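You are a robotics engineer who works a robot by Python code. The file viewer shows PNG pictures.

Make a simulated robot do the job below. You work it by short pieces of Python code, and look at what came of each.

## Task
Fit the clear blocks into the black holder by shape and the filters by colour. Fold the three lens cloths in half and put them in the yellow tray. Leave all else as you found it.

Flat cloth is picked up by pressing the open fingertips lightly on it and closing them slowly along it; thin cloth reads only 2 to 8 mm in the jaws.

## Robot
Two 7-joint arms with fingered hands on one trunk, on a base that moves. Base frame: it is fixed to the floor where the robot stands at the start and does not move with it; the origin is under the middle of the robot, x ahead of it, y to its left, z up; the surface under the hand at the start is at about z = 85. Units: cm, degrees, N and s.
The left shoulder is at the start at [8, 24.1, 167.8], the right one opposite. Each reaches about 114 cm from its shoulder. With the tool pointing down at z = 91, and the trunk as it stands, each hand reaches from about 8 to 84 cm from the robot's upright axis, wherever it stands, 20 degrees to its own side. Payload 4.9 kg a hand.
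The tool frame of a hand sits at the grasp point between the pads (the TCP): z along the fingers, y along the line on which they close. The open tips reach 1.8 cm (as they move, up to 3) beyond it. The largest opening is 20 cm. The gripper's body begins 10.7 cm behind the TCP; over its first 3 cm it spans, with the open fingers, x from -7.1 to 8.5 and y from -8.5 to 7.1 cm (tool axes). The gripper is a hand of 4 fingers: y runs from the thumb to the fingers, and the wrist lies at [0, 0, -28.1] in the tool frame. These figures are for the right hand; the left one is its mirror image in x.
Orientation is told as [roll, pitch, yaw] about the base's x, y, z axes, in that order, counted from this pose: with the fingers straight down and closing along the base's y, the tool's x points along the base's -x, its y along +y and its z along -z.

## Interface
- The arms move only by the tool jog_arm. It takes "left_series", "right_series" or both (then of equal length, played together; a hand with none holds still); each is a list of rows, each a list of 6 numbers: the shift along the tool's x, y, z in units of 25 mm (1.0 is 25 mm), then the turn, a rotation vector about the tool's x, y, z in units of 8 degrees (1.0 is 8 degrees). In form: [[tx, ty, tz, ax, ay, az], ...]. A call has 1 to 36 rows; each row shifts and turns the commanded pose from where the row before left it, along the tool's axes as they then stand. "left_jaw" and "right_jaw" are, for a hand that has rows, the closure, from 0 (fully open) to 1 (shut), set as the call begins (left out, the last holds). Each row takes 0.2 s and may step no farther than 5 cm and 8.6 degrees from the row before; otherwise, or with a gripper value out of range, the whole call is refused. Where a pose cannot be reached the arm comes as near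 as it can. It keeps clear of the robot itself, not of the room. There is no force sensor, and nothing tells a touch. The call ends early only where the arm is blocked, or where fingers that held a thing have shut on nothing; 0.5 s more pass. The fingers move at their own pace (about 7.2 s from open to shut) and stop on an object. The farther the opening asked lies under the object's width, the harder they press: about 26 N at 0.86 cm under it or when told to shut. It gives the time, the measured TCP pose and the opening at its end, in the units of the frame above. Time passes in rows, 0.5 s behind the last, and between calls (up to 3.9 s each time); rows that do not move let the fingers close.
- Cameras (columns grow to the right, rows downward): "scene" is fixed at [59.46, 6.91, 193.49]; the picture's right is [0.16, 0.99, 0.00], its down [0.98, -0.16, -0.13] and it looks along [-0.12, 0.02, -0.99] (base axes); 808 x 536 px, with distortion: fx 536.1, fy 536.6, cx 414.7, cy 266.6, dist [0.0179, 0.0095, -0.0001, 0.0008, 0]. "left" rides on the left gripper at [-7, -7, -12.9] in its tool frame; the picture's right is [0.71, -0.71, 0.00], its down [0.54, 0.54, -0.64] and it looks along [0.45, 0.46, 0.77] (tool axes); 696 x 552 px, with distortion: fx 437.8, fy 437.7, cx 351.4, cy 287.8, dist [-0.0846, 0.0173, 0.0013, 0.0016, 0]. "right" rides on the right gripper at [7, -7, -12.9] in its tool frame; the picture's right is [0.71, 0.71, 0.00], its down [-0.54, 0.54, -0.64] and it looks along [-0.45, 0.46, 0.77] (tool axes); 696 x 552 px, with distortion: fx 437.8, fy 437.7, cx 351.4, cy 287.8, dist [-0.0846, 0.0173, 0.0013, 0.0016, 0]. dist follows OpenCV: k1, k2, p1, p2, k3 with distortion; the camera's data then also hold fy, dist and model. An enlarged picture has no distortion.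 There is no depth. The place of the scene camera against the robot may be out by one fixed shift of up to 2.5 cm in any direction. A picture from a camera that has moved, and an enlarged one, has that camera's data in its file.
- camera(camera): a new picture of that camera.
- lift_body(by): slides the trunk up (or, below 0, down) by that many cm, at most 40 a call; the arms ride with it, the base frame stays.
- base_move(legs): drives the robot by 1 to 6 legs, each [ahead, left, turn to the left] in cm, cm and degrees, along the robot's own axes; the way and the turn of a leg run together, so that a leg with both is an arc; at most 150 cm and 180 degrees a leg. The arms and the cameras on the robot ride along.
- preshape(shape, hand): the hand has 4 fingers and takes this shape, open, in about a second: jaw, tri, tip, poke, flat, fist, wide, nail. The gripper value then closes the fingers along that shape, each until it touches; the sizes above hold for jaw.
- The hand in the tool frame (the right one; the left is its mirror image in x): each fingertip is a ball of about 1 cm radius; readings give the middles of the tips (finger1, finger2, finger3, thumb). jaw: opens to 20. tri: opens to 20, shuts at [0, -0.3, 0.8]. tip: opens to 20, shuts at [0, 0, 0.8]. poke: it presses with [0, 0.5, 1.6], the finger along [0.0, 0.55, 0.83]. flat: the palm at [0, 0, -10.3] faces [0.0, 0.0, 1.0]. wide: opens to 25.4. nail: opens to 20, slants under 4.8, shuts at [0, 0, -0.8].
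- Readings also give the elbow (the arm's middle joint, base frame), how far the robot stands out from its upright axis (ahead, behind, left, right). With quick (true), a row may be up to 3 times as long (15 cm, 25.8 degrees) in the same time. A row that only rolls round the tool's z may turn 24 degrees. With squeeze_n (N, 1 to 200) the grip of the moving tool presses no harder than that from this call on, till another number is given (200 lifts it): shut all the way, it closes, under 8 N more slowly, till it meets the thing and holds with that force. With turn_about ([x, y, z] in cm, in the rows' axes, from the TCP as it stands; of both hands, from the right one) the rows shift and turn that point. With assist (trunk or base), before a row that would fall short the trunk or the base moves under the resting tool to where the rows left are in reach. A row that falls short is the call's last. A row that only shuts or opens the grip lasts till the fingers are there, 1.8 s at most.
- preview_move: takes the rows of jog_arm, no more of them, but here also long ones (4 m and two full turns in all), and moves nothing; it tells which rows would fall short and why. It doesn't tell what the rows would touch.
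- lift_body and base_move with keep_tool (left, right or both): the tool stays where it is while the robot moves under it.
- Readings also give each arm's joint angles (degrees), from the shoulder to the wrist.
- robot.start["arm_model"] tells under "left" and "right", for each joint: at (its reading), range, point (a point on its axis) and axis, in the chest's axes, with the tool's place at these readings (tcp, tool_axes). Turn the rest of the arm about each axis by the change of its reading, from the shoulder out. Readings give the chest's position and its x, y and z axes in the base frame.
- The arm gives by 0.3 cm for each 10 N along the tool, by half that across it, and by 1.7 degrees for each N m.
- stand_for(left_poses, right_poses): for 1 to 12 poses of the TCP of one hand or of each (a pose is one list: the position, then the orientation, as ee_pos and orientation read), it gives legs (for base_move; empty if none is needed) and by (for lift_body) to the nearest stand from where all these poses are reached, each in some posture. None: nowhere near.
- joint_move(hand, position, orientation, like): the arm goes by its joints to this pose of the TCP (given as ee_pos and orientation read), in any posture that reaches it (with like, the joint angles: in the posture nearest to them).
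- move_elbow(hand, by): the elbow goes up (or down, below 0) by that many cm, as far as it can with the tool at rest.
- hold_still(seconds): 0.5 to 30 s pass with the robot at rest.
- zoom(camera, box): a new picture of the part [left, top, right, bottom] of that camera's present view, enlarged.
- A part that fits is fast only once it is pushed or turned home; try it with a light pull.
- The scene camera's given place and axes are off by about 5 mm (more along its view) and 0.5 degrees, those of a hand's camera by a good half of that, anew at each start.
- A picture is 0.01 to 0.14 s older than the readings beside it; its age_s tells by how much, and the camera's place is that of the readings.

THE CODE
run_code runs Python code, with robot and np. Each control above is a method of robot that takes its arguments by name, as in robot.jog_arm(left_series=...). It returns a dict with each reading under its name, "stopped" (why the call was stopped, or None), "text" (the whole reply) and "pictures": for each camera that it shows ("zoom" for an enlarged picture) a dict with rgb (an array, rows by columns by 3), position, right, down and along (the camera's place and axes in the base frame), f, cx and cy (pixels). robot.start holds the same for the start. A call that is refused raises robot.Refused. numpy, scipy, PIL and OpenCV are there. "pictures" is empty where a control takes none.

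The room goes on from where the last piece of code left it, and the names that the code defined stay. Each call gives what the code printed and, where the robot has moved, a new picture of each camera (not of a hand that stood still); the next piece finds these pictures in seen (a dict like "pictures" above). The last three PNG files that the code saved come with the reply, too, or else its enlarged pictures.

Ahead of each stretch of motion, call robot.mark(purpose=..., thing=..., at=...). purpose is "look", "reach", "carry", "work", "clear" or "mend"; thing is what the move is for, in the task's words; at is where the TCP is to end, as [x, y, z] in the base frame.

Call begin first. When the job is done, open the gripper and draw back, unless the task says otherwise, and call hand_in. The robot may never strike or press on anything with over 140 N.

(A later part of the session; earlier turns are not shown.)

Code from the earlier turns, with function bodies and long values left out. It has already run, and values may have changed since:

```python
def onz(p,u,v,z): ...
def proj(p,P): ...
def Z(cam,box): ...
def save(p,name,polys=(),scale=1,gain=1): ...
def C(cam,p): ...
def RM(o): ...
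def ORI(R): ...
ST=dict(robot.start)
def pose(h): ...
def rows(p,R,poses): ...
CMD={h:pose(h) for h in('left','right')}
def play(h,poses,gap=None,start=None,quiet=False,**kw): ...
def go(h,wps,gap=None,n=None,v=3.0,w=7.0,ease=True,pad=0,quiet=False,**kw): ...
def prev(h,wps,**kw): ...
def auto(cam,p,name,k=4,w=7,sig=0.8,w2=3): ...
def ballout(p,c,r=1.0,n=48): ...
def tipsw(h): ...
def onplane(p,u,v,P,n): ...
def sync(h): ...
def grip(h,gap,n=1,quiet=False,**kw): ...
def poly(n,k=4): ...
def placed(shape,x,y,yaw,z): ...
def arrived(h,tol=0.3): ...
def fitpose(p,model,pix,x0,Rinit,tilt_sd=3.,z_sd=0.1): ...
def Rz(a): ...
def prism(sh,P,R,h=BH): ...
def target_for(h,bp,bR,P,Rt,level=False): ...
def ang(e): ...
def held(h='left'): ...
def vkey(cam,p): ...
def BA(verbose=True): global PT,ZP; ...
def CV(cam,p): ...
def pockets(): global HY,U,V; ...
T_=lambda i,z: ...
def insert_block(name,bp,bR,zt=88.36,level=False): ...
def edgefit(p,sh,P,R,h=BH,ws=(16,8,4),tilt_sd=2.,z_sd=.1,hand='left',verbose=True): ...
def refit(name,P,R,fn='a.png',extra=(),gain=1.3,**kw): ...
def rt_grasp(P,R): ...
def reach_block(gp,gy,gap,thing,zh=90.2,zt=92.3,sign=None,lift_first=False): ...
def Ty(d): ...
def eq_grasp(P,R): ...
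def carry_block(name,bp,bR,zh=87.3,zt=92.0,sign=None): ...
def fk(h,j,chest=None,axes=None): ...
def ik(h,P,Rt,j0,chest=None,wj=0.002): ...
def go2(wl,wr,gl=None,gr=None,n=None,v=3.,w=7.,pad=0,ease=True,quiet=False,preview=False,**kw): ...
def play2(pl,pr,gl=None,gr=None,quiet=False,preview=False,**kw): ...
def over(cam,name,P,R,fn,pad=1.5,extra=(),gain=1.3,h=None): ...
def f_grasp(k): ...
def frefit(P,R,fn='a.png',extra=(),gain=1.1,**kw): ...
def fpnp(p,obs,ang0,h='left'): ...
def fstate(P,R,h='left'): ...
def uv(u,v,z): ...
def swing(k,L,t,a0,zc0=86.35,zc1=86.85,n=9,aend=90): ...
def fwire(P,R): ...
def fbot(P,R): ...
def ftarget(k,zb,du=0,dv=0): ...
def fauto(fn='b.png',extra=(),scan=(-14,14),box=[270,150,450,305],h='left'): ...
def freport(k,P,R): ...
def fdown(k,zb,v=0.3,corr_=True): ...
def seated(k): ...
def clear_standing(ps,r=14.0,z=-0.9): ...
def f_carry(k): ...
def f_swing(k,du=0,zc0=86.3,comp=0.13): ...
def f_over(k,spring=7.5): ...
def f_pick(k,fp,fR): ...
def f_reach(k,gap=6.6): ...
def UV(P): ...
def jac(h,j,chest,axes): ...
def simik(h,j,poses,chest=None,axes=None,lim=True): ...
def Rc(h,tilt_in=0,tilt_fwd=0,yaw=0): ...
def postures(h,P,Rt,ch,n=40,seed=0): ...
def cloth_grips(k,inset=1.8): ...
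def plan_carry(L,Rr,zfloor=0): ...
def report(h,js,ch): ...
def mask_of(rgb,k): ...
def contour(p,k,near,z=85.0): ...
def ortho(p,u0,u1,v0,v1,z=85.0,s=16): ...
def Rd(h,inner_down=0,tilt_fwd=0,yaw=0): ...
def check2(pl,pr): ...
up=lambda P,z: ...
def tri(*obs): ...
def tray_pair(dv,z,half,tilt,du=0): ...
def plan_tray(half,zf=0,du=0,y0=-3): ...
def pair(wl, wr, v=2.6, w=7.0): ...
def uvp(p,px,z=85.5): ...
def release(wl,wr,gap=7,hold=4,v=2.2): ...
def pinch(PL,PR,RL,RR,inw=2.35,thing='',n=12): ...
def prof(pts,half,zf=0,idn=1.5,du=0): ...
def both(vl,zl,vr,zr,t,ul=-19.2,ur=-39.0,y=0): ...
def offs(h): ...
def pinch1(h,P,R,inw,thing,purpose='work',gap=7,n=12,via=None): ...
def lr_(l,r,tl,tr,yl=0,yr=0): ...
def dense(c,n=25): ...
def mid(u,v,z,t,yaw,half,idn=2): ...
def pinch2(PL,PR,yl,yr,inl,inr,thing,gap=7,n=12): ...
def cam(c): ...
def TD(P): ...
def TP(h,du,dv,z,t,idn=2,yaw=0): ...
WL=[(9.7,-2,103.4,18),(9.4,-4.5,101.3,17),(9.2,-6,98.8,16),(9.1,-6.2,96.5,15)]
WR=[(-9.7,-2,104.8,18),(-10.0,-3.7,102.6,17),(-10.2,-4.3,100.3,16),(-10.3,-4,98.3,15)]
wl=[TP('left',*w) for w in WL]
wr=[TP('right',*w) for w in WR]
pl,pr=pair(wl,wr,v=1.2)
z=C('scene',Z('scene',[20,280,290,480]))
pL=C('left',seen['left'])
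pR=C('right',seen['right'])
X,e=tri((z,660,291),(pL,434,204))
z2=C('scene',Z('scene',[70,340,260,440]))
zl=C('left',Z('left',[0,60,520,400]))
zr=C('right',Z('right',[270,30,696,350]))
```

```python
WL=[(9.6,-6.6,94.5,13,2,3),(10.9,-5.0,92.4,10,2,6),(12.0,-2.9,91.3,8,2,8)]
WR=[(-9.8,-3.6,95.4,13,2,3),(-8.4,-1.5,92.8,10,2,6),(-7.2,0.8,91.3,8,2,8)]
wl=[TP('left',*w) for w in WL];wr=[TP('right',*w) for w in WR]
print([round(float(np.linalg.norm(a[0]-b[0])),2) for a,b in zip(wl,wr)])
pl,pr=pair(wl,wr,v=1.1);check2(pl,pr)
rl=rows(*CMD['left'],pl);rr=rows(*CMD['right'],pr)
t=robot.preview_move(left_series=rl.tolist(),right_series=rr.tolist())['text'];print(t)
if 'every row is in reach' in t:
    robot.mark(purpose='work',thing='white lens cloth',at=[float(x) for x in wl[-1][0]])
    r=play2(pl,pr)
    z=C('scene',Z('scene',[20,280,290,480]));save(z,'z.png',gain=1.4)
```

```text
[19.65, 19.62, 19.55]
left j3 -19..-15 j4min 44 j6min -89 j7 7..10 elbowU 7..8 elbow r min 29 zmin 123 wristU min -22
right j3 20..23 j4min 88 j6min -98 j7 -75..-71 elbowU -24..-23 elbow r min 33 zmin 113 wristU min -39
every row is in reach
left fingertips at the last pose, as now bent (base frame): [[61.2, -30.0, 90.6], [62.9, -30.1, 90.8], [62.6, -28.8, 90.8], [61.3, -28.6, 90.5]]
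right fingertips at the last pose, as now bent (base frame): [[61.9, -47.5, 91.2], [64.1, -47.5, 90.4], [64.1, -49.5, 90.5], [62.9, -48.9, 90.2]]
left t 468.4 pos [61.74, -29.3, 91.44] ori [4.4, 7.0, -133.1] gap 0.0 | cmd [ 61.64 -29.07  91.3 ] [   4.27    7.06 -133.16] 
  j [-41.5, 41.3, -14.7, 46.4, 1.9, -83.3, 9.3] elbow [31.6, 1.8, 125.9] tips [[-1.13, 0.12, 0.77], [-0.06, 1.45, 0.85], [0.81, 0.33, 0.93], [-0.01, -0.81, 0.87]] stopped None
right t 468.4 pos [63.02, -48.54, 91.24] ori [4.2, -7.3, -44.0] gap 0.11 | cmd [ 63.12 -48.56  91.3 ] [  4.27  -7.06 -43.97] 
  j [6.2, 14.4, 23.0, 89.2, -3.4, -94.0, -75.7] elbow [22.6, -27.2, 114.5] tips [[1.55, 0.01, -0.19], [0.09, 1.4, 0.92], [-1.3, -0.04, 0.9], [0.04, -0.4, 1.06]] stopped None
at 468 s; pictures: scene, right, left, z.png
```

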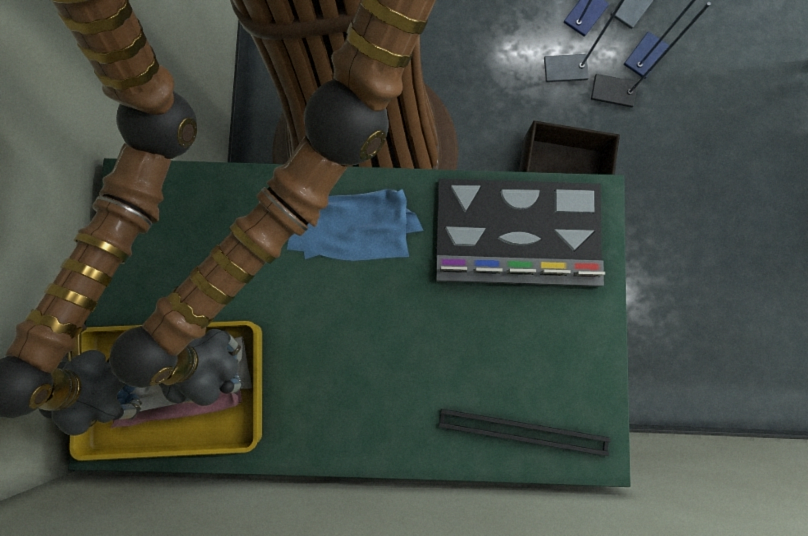

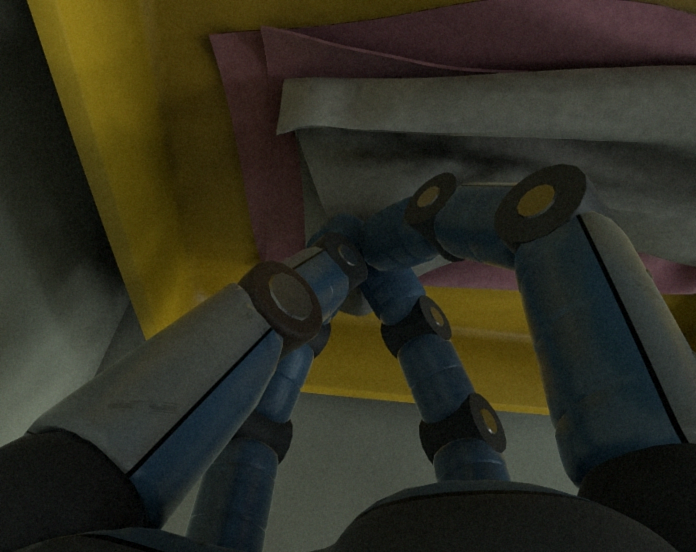

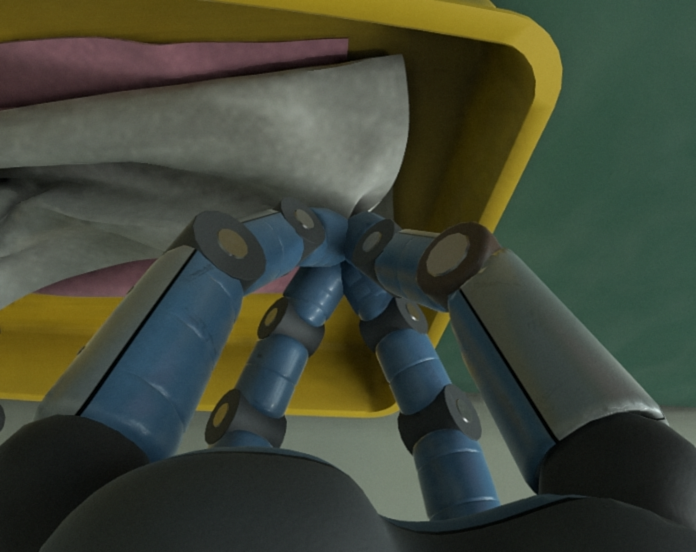

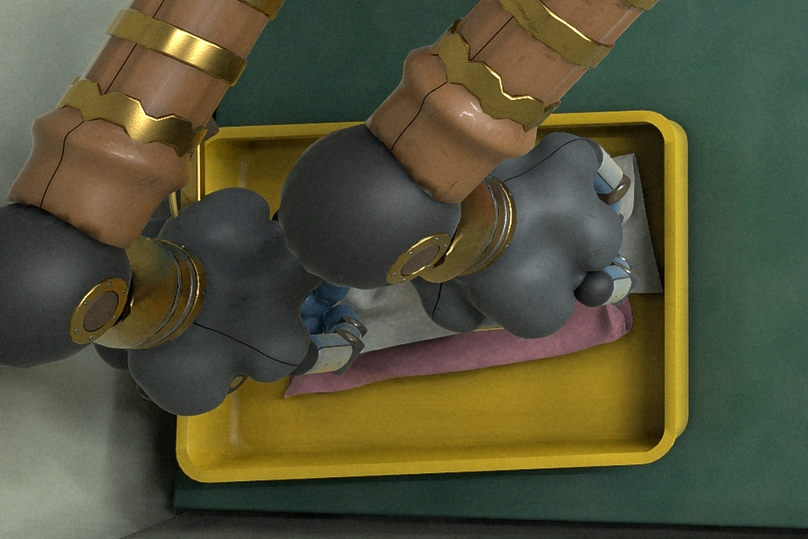

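```python
pL=C('left',seen['left']);pR=C('right',seen['right'])
X,e=tri((z,635,153),(pL,402,55));print('crease L',UV(X),TD(X),e)
for px in [(283,79),(277,133),(300,130),(500,72),(690,65)]: print(px,[TD(uvp(pR,px,zz)) for zz in (86.3,87.5,88.5)])
for px in [(0,112),(200,82),(393,188),(408,130)]: print(px,[TD(uvp(pL,px,zz)) for zz in (86.3,87.5,88.5)])
z2=C('scene',Z('scene',[100,350,260,440]));save(z2,'z.png',gain=1.5)
zl=C('left',Z('left',[0,30,520,400]));save(zl,'zl.png',gain=1.3)
zr=C('right',Z('right',[200,20,696,380]));save(zr,'zr.png',gain=2.4)
```

```text
crease L [-16.46  59.76  86.14] [13.  -9.1] [array([-0.2,  0.3]), array([ 0.5, -0.5])]
(283, 79) [array([-10.8,  -3.8]), array([-10.6,  -4.3]), array([-10.5,  -4.8])]
(277, 133) [array([-10.9,  -1.6]), array([-10.8,  -2.3]), array([-10.6,  -2.8])]
(300, 130) [array([-10. ,  -1.8]), array([-9.9, -2.5]), array([-9.8, -3.1])]
(500, 72) [array([-3.1, -5.3]), array([-3.5, -5.7]), array([-3.8, -6. ])]
(690, 65) [array([ 3.5, -6.8]), array([ 2.6, -7.1]), array([ 1.9, -7.4])]
(0, 112) [array([-2.7, -5.2]), array([-1.9, -5.9]), array([-1.1, -6.5])]
(200, 82) [array([ 5.6, -7.2]), array([ 5.8, -7.7]), array([ 6.1, -8.2])]
(393, 188) [array([13.9, -3.2]), array([13.6, -4. ]), array([13.4, -4.7])]
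(408, 130) [array([13.9, -6.2]), array([13.6, -6.8]), array([13.4, -7.3])]
at 468 s; pictures: z.png, zl.png, zr.png
```

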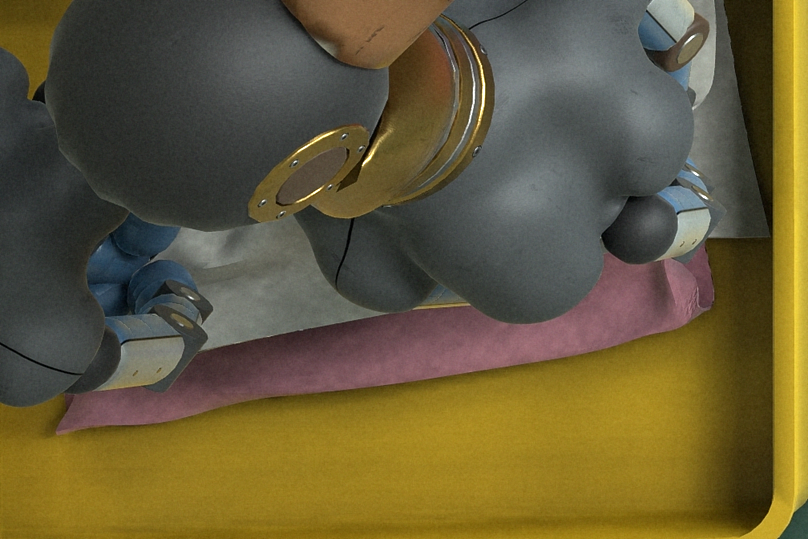

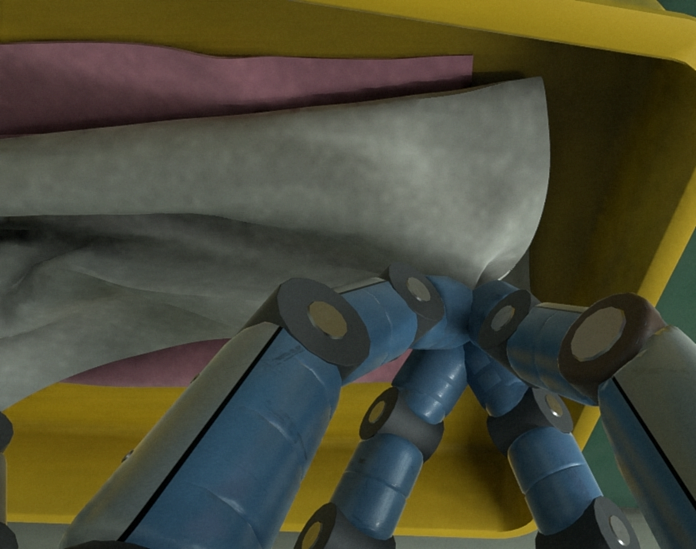

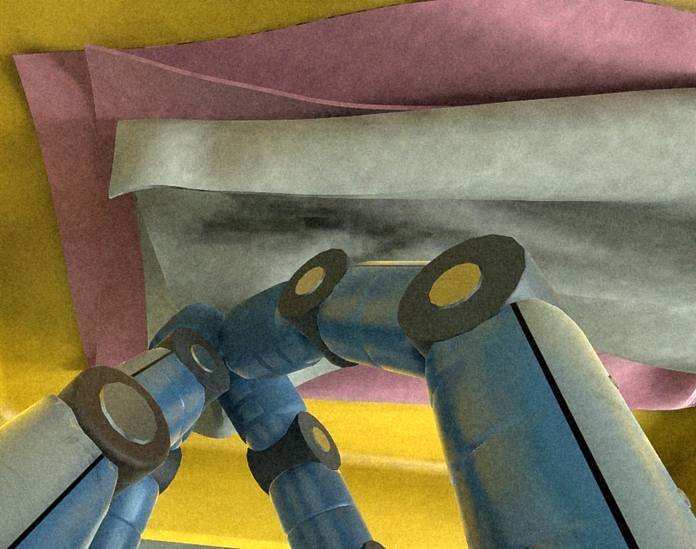

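```python
WL=[(11.0,-5.8,94.6,10,2,8),(10.0,-9.3,96.3,13,2,7),(9.3,-12.3,95.3,13,2,7),(9.1,-13.0,93.6,12,2,7)]
WR=[(-8.3,-1.8,96.2,10,2,8),(-9.0,-5.3,99.3,13,2,7),(-9.8,-8.6,98.2,13,2,7),(-10.1,-9.6,95.8,12,2,7)]
wl=[TP('left',*w) for w in WL];wr=[TP('right',*w) for w in WR]
print([round(float(np.linalg.norm(a[0]-b[0])),2) for a,b in zip(wl,wr)])
pl,pr=pair(wl,wr,v=1.4);check2(pl,pr)
def ok2(pl,pr):
    rl=rows(*CMD['left'],pl);rr=rows(*CMD['right'],pr)
    t=robot.preview_move(left_series=rl.tolist()[:36],right_series=rr.tolist()[:36])['text']
    if 'every row is in reach' in t: return True
    print(t);return False
if ok2(pl,pr):
    robot.mark(purpose='mend',thing='white lens cloth',at=[float(x) for x in wl[-1][0]])
    r=play2(pl,pr)
    z=C('scene',Z('scene',[20,280,290,480]));save(z,'z.png',gain=1.4)
```

```text
[19.77, 19.65, 19.67, 19.62]
left j3 -18..-15 j4min 46 j6min -94 j7 9..17 elbowU 7..9 elbow r min 26 zmin 120 wristU min -23
right j3 23..26 j4min 89 j6min -103 j7 -78..-76 elbowU -24..-23 elbow r min 30 zmin 112 wristU min -40
left t 471.6 pos [51.35, -30.99, 93.7] ori [7.4, 9.9, -133.6] gap 0.0 | cmd [ 51.27 -30.79  93.6 ] [   7.16    9.85 -133.73] 
  j [-45.6, 30.3, -18.1, 68.2, -2.7, -93.0, 17.1] elbow [25.2, 4.7, 120.3] tips [[-1.13, 0.12, 0.77], [-0.06, 1.45, 0.85], [0.81, 0.33, 0.93], [-0.01, -0.81, 0.87]] stopped None
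right t 471.6 pos [52.41, -50.22, 95.76] ori [7.3, -9.8, -45.4] gap 0.11 | cmd [ 52.45 -50.25  95.8 ] [  7.16  -9.85 -45.39] 
  j [8.7, 2.1, 25.4, 109.4, 4.3, -100.0, -78.1] elbow [13.1, -26.6, 112.3] tips [[1.55, 0.01, -0.19], [0.09, 1.4, 0.92], [-1.23, -0.01, 0.88], [0.04, -0.4, 1.06]] stopped None
at 472 s; pictures: scene, right, left, z.png
```

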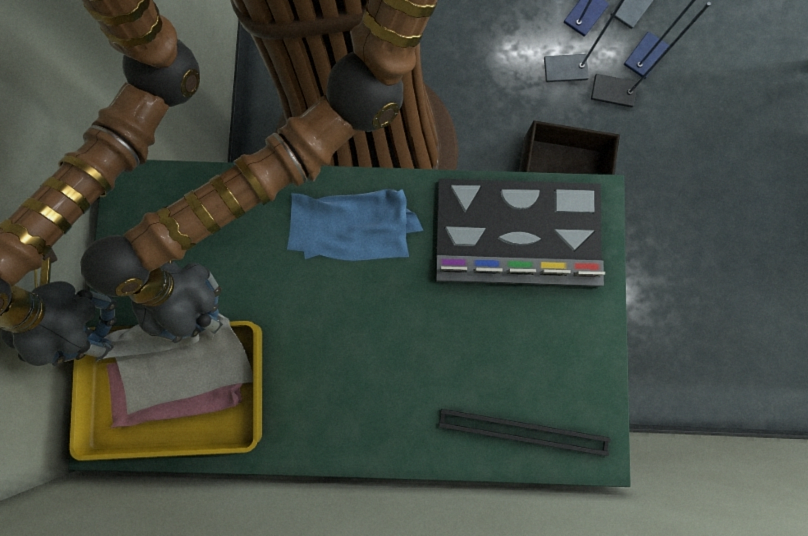

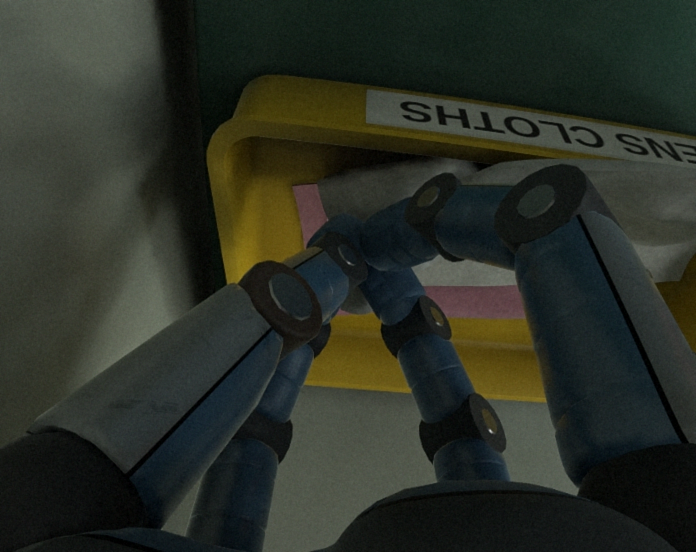

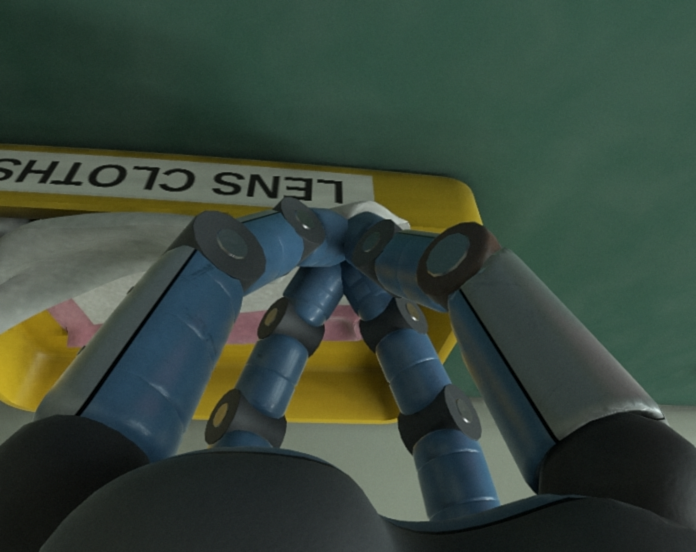

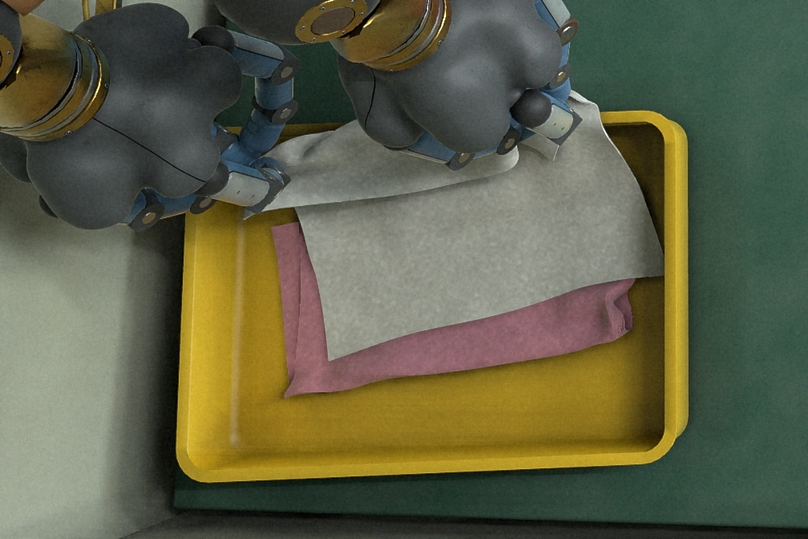

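```python
pL=C('left',seen['left']);pR=C('right',seen['right'])
print('BL',TD(uvp(z,(663,275),86.3)),'BR',TD(uvp(z,(329,360),86.1)))
print('TCP',TD(pose('left')[0]),TD(pose('right')[0]))
for zz in (90,91.5,93,94.5): print(zz,'TL',TD(uvp(z,(556,160),zz)),proj(pL,onz(z,556,160,zz)),'TR',TD(uvp(z,(243,220),zz+2)),proj(pR,onz(z,243,220,zz+2)))
z2=C('scene',Z('scene',[80,290,260,410]));save(z2,'z.png',gain=1.5)
zl=C('left',Z('left',[220,170,470,370]));save(zl,'zl.png',gain=1.6)
zr=C('right',Z('right',[250,140,550,380]));save(zr,'zr.png',gain=2.6)
```

```text
BL [15.1 -0.3] BR [-8.9  4.8]
TCP [  8.9 -12.9] [-10.1  -9.6]
90 TL [ 8.7 -8.8] [[333.12 266.39]] TR [-11.9  -5.5] [[310.69 261.27]]
91.5 TL [ 9.3 -8.8] [[344.61 290.55]] TR [-11.1  -5.6] [[326.37 286.65]]
93 TL [ 9.8 -8.7] [[357.05 316.7 ]] TR [-10.2  -5.6] [[343.51 314.34]]
94.5 TL [10.4 -8.7] [[370.54 345.01]] TR [-9.3 -5.6] [[362.25 344.58]]
at 472 s; pictures: z.png, zl.png, zr.png
```

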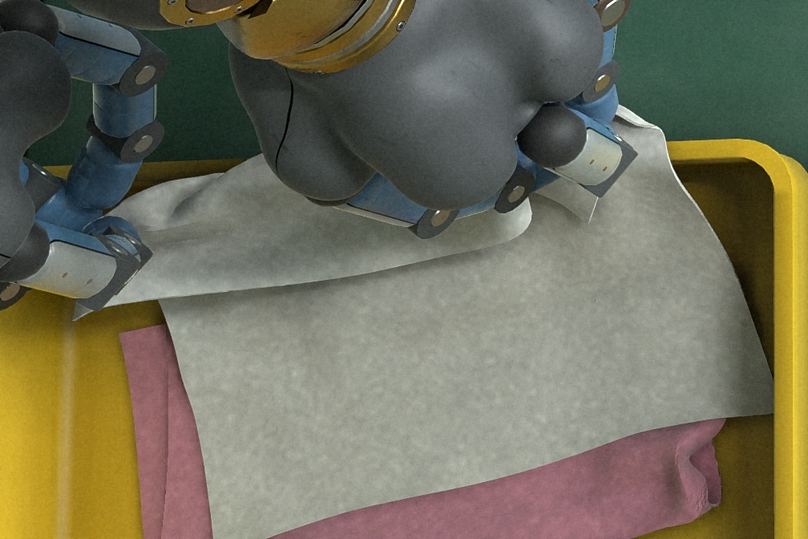

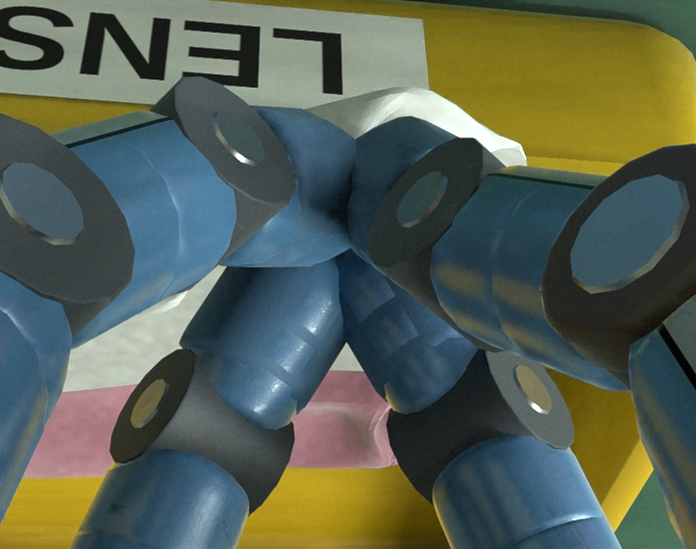

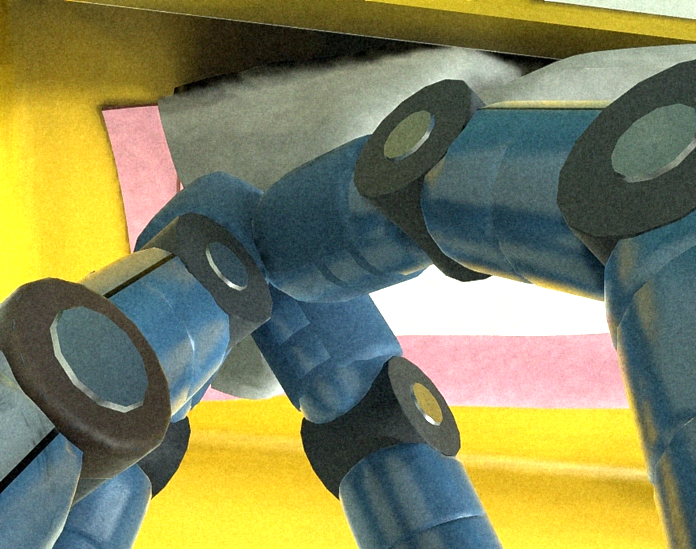

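```python
WL=[(9.9,-10.2,94.6,12,2,7),(11.1,-6.8,93.5,10,2,8),(12.0,-4.3,91.6,8,2,9),(12.3,-3.9,89.6,8,2,9)]
WR=[(-9.3,-6.4,96.9,12,2,7),(-8.0,-2.4,95.3,10,2,8),(-6.9,0.6,92.3,8,2,9),(-6.7,1.0,89.6,8,2,9)]
wl=[TP('left',*w) for w in WL];wr=[TP('right',*w) for w in WR]
print([round(float(np.linalg.norm(a[0]-b[0])),2) for a,b in zip(wl,wr)])
pl,pr=pair(wl,wr,v=1.3);check2(pl,pr)
if ok2(pl,pr):
    robot.mark(purpose='work',thing='white lens cloth',at=[float(x) for x in wl[-1][0]])
    r=play2(pl,pr)
    z=C('scene',Z('scene',[60,300,290,470]));save(z,'z.png',gain=1.4)
```

```text
[19.71, 19.68, 19.54, 19.62]
left j3 -18..-15 j4min 44 j6min -93 j7 10..16 elbowU 7..9 elbow r min 26 zmin 121 wristU min -23
right j3 22..25 j4min 85 j6min -101 j7 -78..-76 elbowU -24..-23 elbow r min 30 zmin 113 wristU min -40
left t 475.0 pos [60.75, -28.85, 89.74] ori [4.3, 7.2, -132.0] gap 0.0 | cmd [ 60.68 -28.65  89.6 ] [   4.27    7.06 -132.16] 
  j [-41.9, 40.0, -14.9, 46.3, 1.5, -82.3, 11.1] elbow [31.0, 2.2, 125.2] tips [[-1.13, 0.12, 0.77], [-0.06, 1.45, 0.85], [0.81, 0.33, 0.93], [-0.01, -0.81, 0.87]] stopped None
right t 475.0 pos [63.38, -48.07, 89.48] ori [4.4, -7.3, -43.1] gap 0.11 | cmd [ 63.37 -48.09  89.6 ] [  4.27  -7.06 -42.97] 
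  j [7.1, 14.2, 21.5, 86.8, -2.8, -91.7, -75.8] elbow [22.5, -27.3, 114.5] tips [[1.55, 0.01, -0.19], [0.09, 1.4, 0.92], [-1.23, -0.01, 0.88], [0.04, -0.4, 1.06]] stopped None
at 475 s; pictures: scene, right, left, z.png
```

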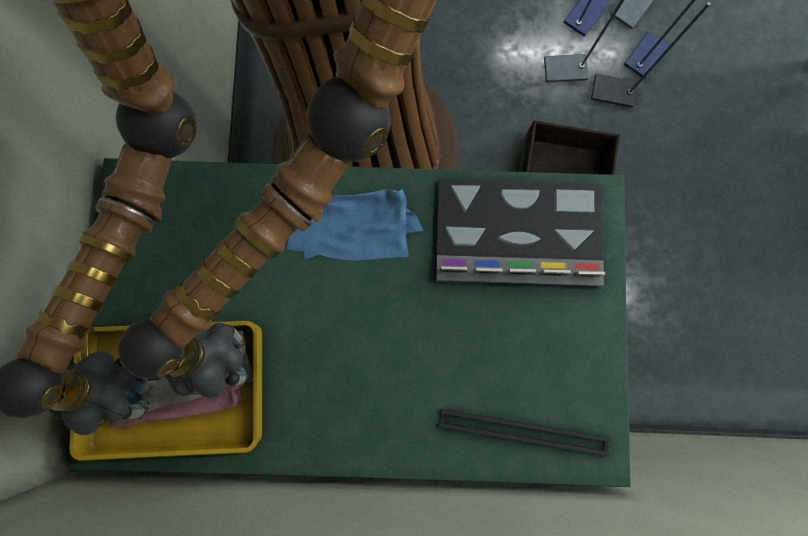

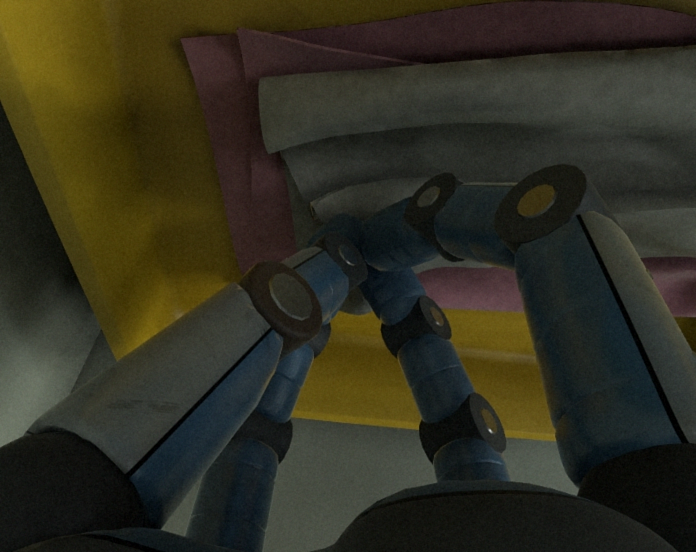

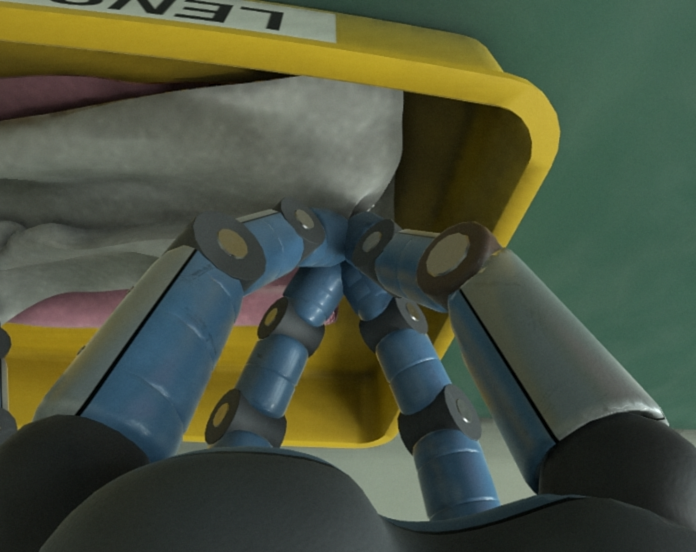

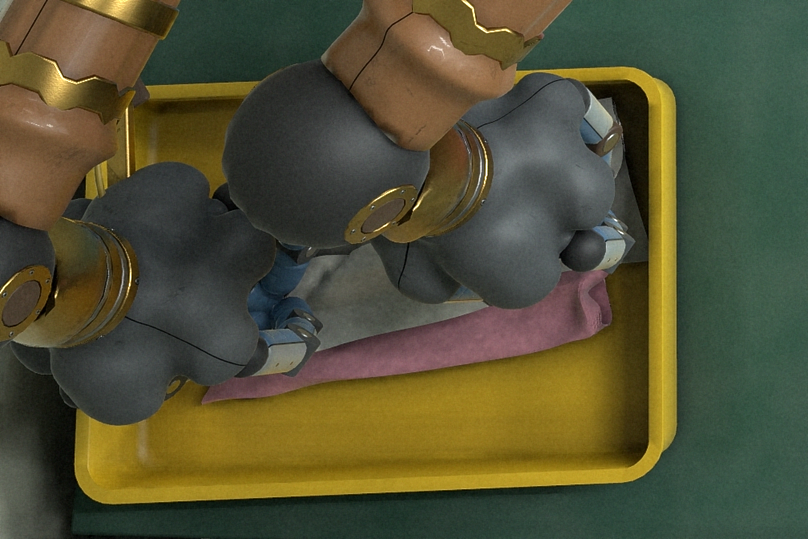

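```python
pL=C('left',seen['left']);pR=C('right',seen['right'])
for px in [(260,78),(267,152),(283,153),(311,203),(450,63),(690,52),(500,122)]: print(px,[TD(uvp(pR,px,zz)) for zz in (86.3,87.5,88.5)])
for px in [(0,120),(200,82),(403,92)]: print(px,[TD(uvp(pL,px,zz)) for zz in (86.3,87.5,88.5)])
for px in [(320,347),(400,332),(490,308),(647,262),(612,98)]: print(px,[TD(uvp(z,px,zz)) for zz in (86.3,88.5)])
z2=C('scene',Z('scene',[120,350,260,430]));save(z2,'z.png',gain=1.5)
zl=C('left',Z('left',[0,30,460,380]));save(zl,'zl.png',gain=1.3)
zr=C('right',Z('right',[200,20,600,330]));save(zr,'zr.png',gain=2.6)
```

```text
(260, 78) [array([-10.8,  -4.1]), array([-10.6,  -4.7]), array([-10.4,  -5.1])]
(267, 152) [array([-10.6,  -1.4]), array([-10.4,  -2.2]), array([-10.2,  -2.8])]
(283, 153) [array([-10. ,  -1.5]), array([-9.8, -2.2]), array([-9.7, -2.8])]
(311, 203) [array([-8.7,  0.7]), array([-8.7, -0.3]), array([-8.7, -1. ])]
(450, 63) [array([-4.9, -5.6]), array([-5.2, -6. ]), array([-5.4, -6.4])]
(690, 52) [array([ 2.3, -7.4]), array([ 1.5, -7.7]), array([ 0.7, -7.9])]
(500, 122) [array([-2.6, -4. ]), array([-3.1, -4.6]), array([-3.5, -5. ])]
(0, 120) [array([-1.3, -6.6]), array([-0.4, -7.3]), array([ 0.3, -7.9])]
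(200, 82) [array([ 6.2, -8.8]), array([ 6.5, -9.4]), array([ 6.7, -9.8])]
(403, 92) [array([13.2, -9.5]), array([ 12.9, -10. ]), array([ 12.7, -10.4])]
(320, 347) [array([-4.8,  4.1]), array([-3.7,  3.9])]
(400, 332) [array([0.1, 3.4]), array([1. , 3.2])]
(490, 308) [array([5.5, 2.2]), array([6.4, 2. ])]
(647, 262) [array([15.1, -0.2]), array([15.8, -0.3])]
(612, 98) [array([ 13. , -10.2]), array([ 13.7, -10.2])]
at 475 s; pictures: z.png, zl.png, zr.png
```

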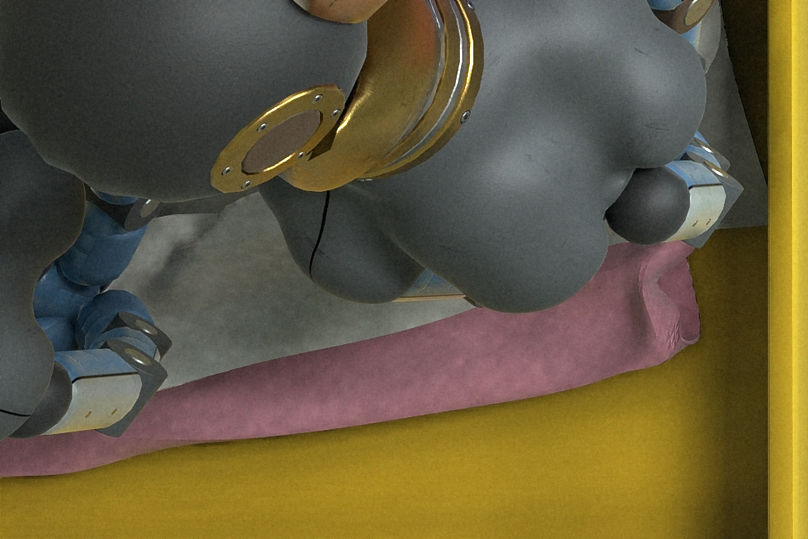

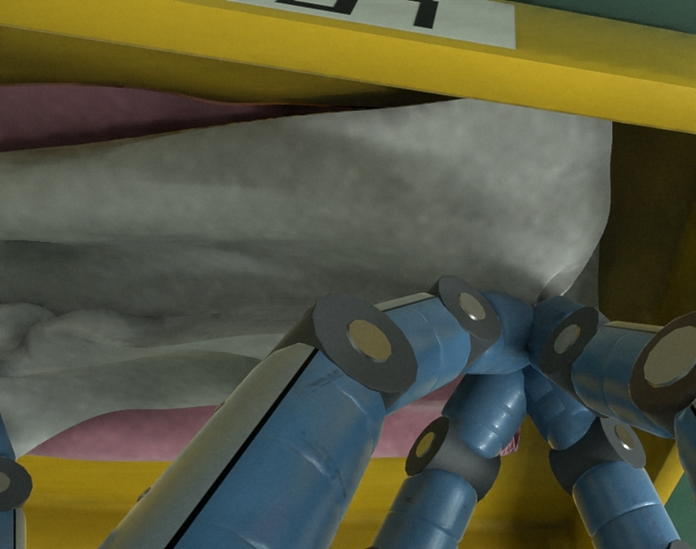

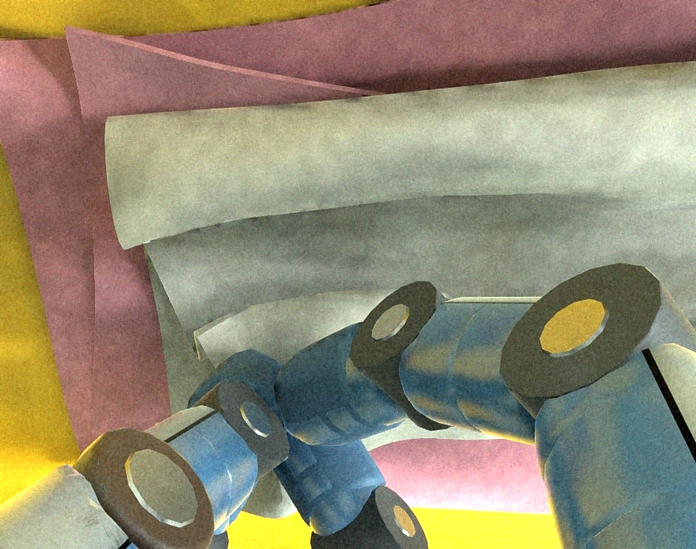

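```python
print(TD(pose('left')[0]),TD(pose('right')[0]),ST['t'],offs('left'),offs('right'))
a=TP('left',12.3,-3.8,89.2,8,2,9);b=TP('right',-6.7,1.2,87.85,1,2,9)
pl,pr=pair([a],[b],v=1.0,w=4.);check2(pl,pr)
if ok2(pl,pr):
    robot.mark(purpose='work',thing='white lens cloth',at=[float(x) for x in b[0]])
    r=play2(pl,pr)
    wl=[TP('left',12.0,-4.0,92.5,10,2,9),TP('left',12.5,-6,98,14,2,7)];wr=[TP('right',-6.7,1.0,91.5,4,2,9),TP('right',-6.5,-2,98,12,2,7)]
    L0,R0=CMD['left'],CMD['right']
    pl,pr=pair(wl,wr,v=1.8)
    pl=[L0]*8+pl;pr=[R0]*8+pr
    if ok2(pl,pr):
        robot.mark(purpose='clear',thing='white lens cloth',at=[float(x) for x in wl[-1][0]])
        r=play2(pl,pr,gl=3.2,gr=5)
    z=C('scene',Z('scene',[60,300,290,470]));save(z,'z.png',gain=1.4)
```

```text
[12.1 -3.8] [-6.7  1. ] 475.0 [ 0.07 -0.2   0.14] [ 0.01  0.02 -0.12]
left j3 -15..-15 j4min 43 j6min -81 j7 10..11 elbowU 7..7 elbow r min 31 zmin 126 wristU min -19
right j3 20..21 j4min 77 j6min -94 j7 -76..-75 elbowU -23..-23 elbow r min 37 zmin 115 wristU min -35
left t 476.0 pos [60.87, -28.83, 89.37] ori [4.3, 7.2, -132.0] gap 0.0 | cmd [ 60.78 -28.66  89.2 ] [   4.27    7.06 -132.16] 
  j [-41.9, 40.3, -14.8, 45.2, 1.5, -81.5, 11.1] elbow [31.1, 2.0, 125.4] tips [[-1.13, 0.12, 0.77], [-0.06, 1.45, 0.85], [0.81, 0.33, 0.93], [-0.01, -0.81, 0.87]] stopped None
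right t 476.0 pos [63.58, -48.06, 87.9] ori [-0.7, -2.1, -42.7] gap 0.11 | cmd [ 63.57 -48.11  87.85] [ -0.71  -2.12 -42.57] 
  j [7.8, 18.7, 20.4, 78.9, -7.7, -94.3, -75.3] elbow [25.7, -27.9, 115.8] tips [[1.55, 0.01, -0.19], [0.09, 1.4, 0.92], [-1.23, -0.01, 0.88], [0.04, -0.4, 1.06]] stopped None
Traceback (most recent call last):
  File "code226", line 10, in <module>
    pl,pr=pair(wl,wr,v=1.8)
          ~~~~^^^^^^^^^^^^^
  File "code123", line 18, in pair
    P=[np.r_[CMD['left'][0],ORI(CMD['left'][1]),CMD['right'][0],ORI(CMD['right'][1])]]+[np.r_[a[0],ORI(a[1]),b[0],ORI(b[1])] for a,b in zip(wl,wr)]
                            ~~~^^^^^^^^^^^^^^^^
  File "code8", line 17, in ORI
    def ORI(R): return Rot.from_matrix(R@R0).as_euler('xyz',degrees=True)
                                       ~^~~
ValueError: setting an array element with a sequence. The requested array has an inhomogeneous shape after 2 dimensions. The detected shape was (2, 3) + inhomogeneous part.
at 476 s; pictures: scene, right, left
```

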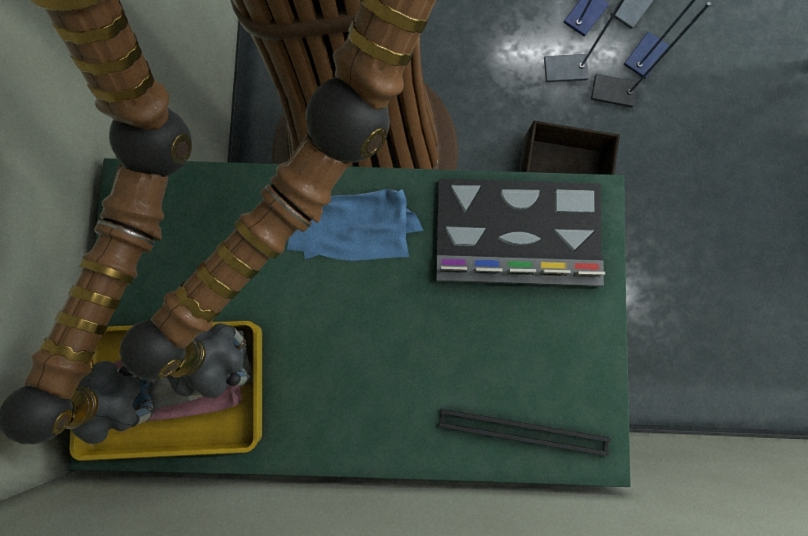

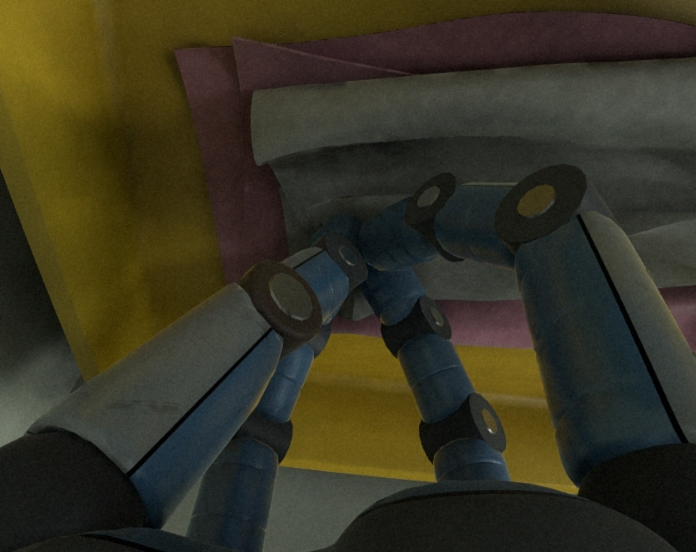

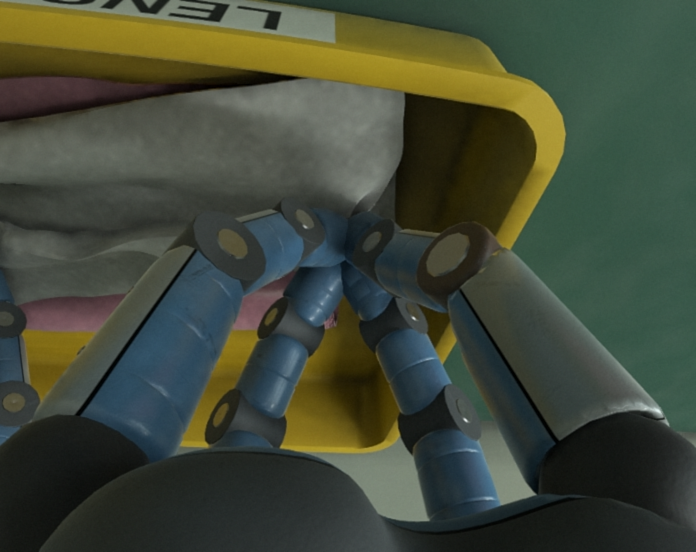

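```python
R0=np.diag([-1.,1.,-1.])
print(ORI(CMD['left'][1]),ORI(CMD['right'][1]),ORI(pose('right')[1]),np.abs(RM(ORI(CMD['left'][1]))-CMD['left'][1]).max())
assert np.abs(ORI(CMD['left'][1])-np.array([4.27,7.06,-132.16])).max()<.1
wl=[TP('left',12.0,-4.0,92.5,10,2,9),TP('left',12.5,-6,98,14,2,7)];wr=[TP('right',-6.7,1.0,91.5,4,2,9),TP('right',-6.5,-2,98,12,2,7)]
pl,pr=pair(wl,wr,v=1.8)
pl=[CMD['left']]*8+pl;pr=[CMD['right']]*8+pr
if ok2(pl,pr):
    robot.mark(purpose='clear',thing='white lens cloth',at=[float(x) for x in wl[-1][0]])
    r=play2(pl,pr,gl=3.2,gr=5)
z=C('scene',Z('scene',[60,300,290,470]));save(z,'z.png',gain=1.4)
```

```text
[   4.27    7.06 -132.16] [ -0.71  -2.12 -42.57] [ -0.7  -2.1 -42.7] 4.440892098500626e-16
left t 480.5 pos [58.65, -28.38, 98.22] ori [8.7, 11.1, -133.2] gap 3.26 | cmd [ 58.61 -28.21  98.  ] [   8.63   11.25 -133.47] 
  j [-40.5, 33.3, -17.5, 69.3, -3.3, -94.9, 11.2] elbow [28.4, 5.2, 121.7] tips [[-2.64, 0.06, 0.79], [0.07, 2.63, 0.76], [2.53, 0.01, 0.75], [0.07, -2.62, 0.82]] stopped None
right t 480.5 pos [60.4, -47.51, 97.91] ori [7.2, -10.0, -45.2] gap 5.04 | cmd [ 60.42 -47.55  98.  ] [  7.16  -9.85 -45.39] 
  j [6.8, 10.1, 21.7, 103.4, 0.3, -100.9, -73.8] elbow [19.4, -26.9, 113.5] tips [[3.45, 0.08, 0.79], [-0.01, 3.51, 0.78], [-3.46, 0.01, 0.92], [-0.02, -3.54, 0.78]] stopped None
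at 481 s; pictures: scene, right, left, z.png
```

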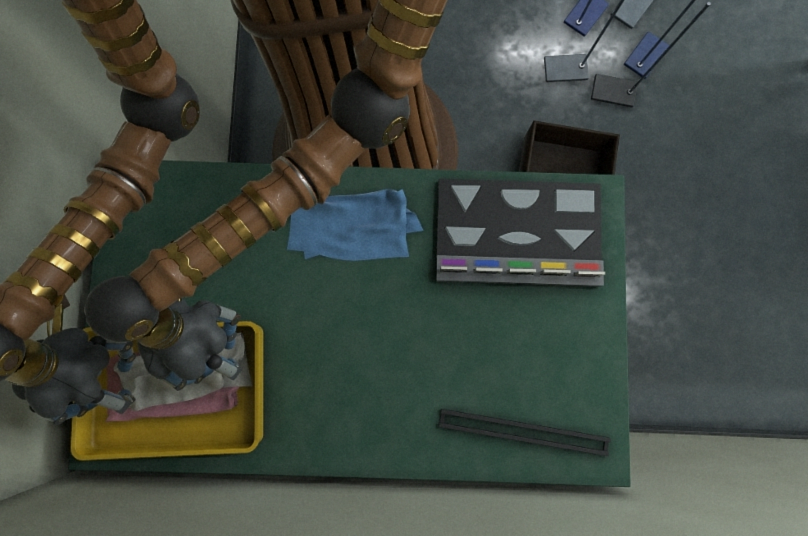

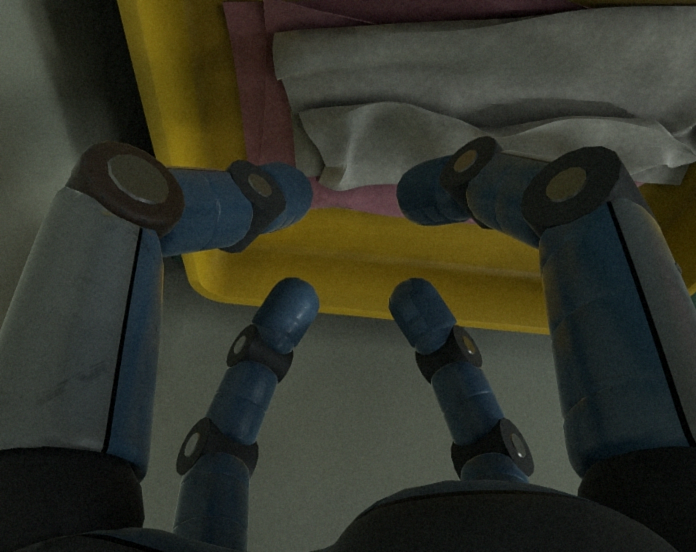

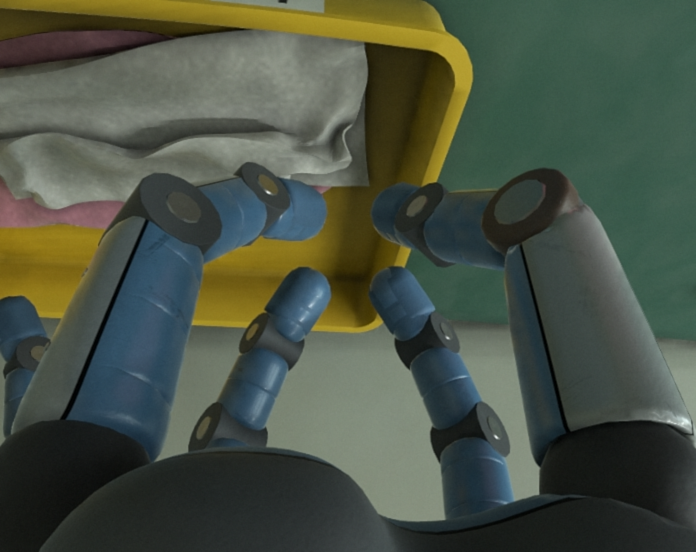

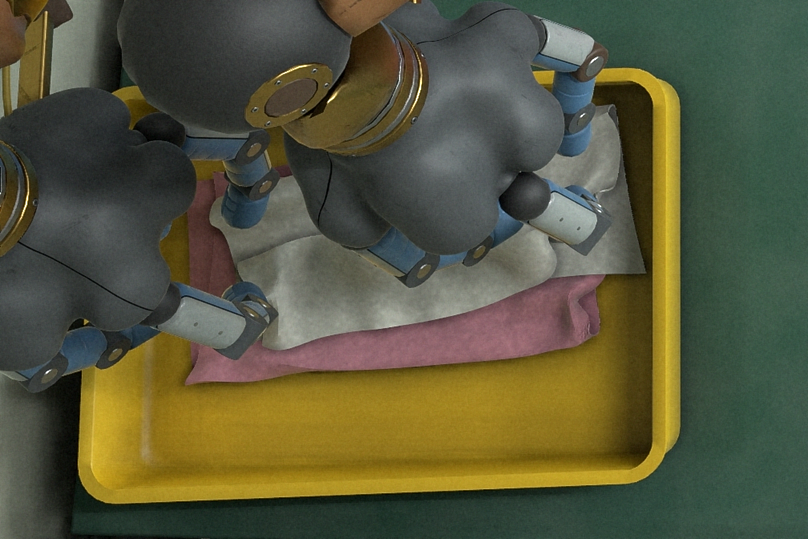

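```python
zl=C('left',Z('left',[0,10,400,260]));save(zl,'zl.png',gain=1.3)
zr=C('right',Z('right',[230,0,696,260]));save(zr,'zr.png',gain=2.6)
z2=C('scene',Z('scene',[100,325,260,430]));save(z2,'z.png',gain=1.5)
```

```text
at 481 s; pictures: zl.png, zr.png, z.png
```

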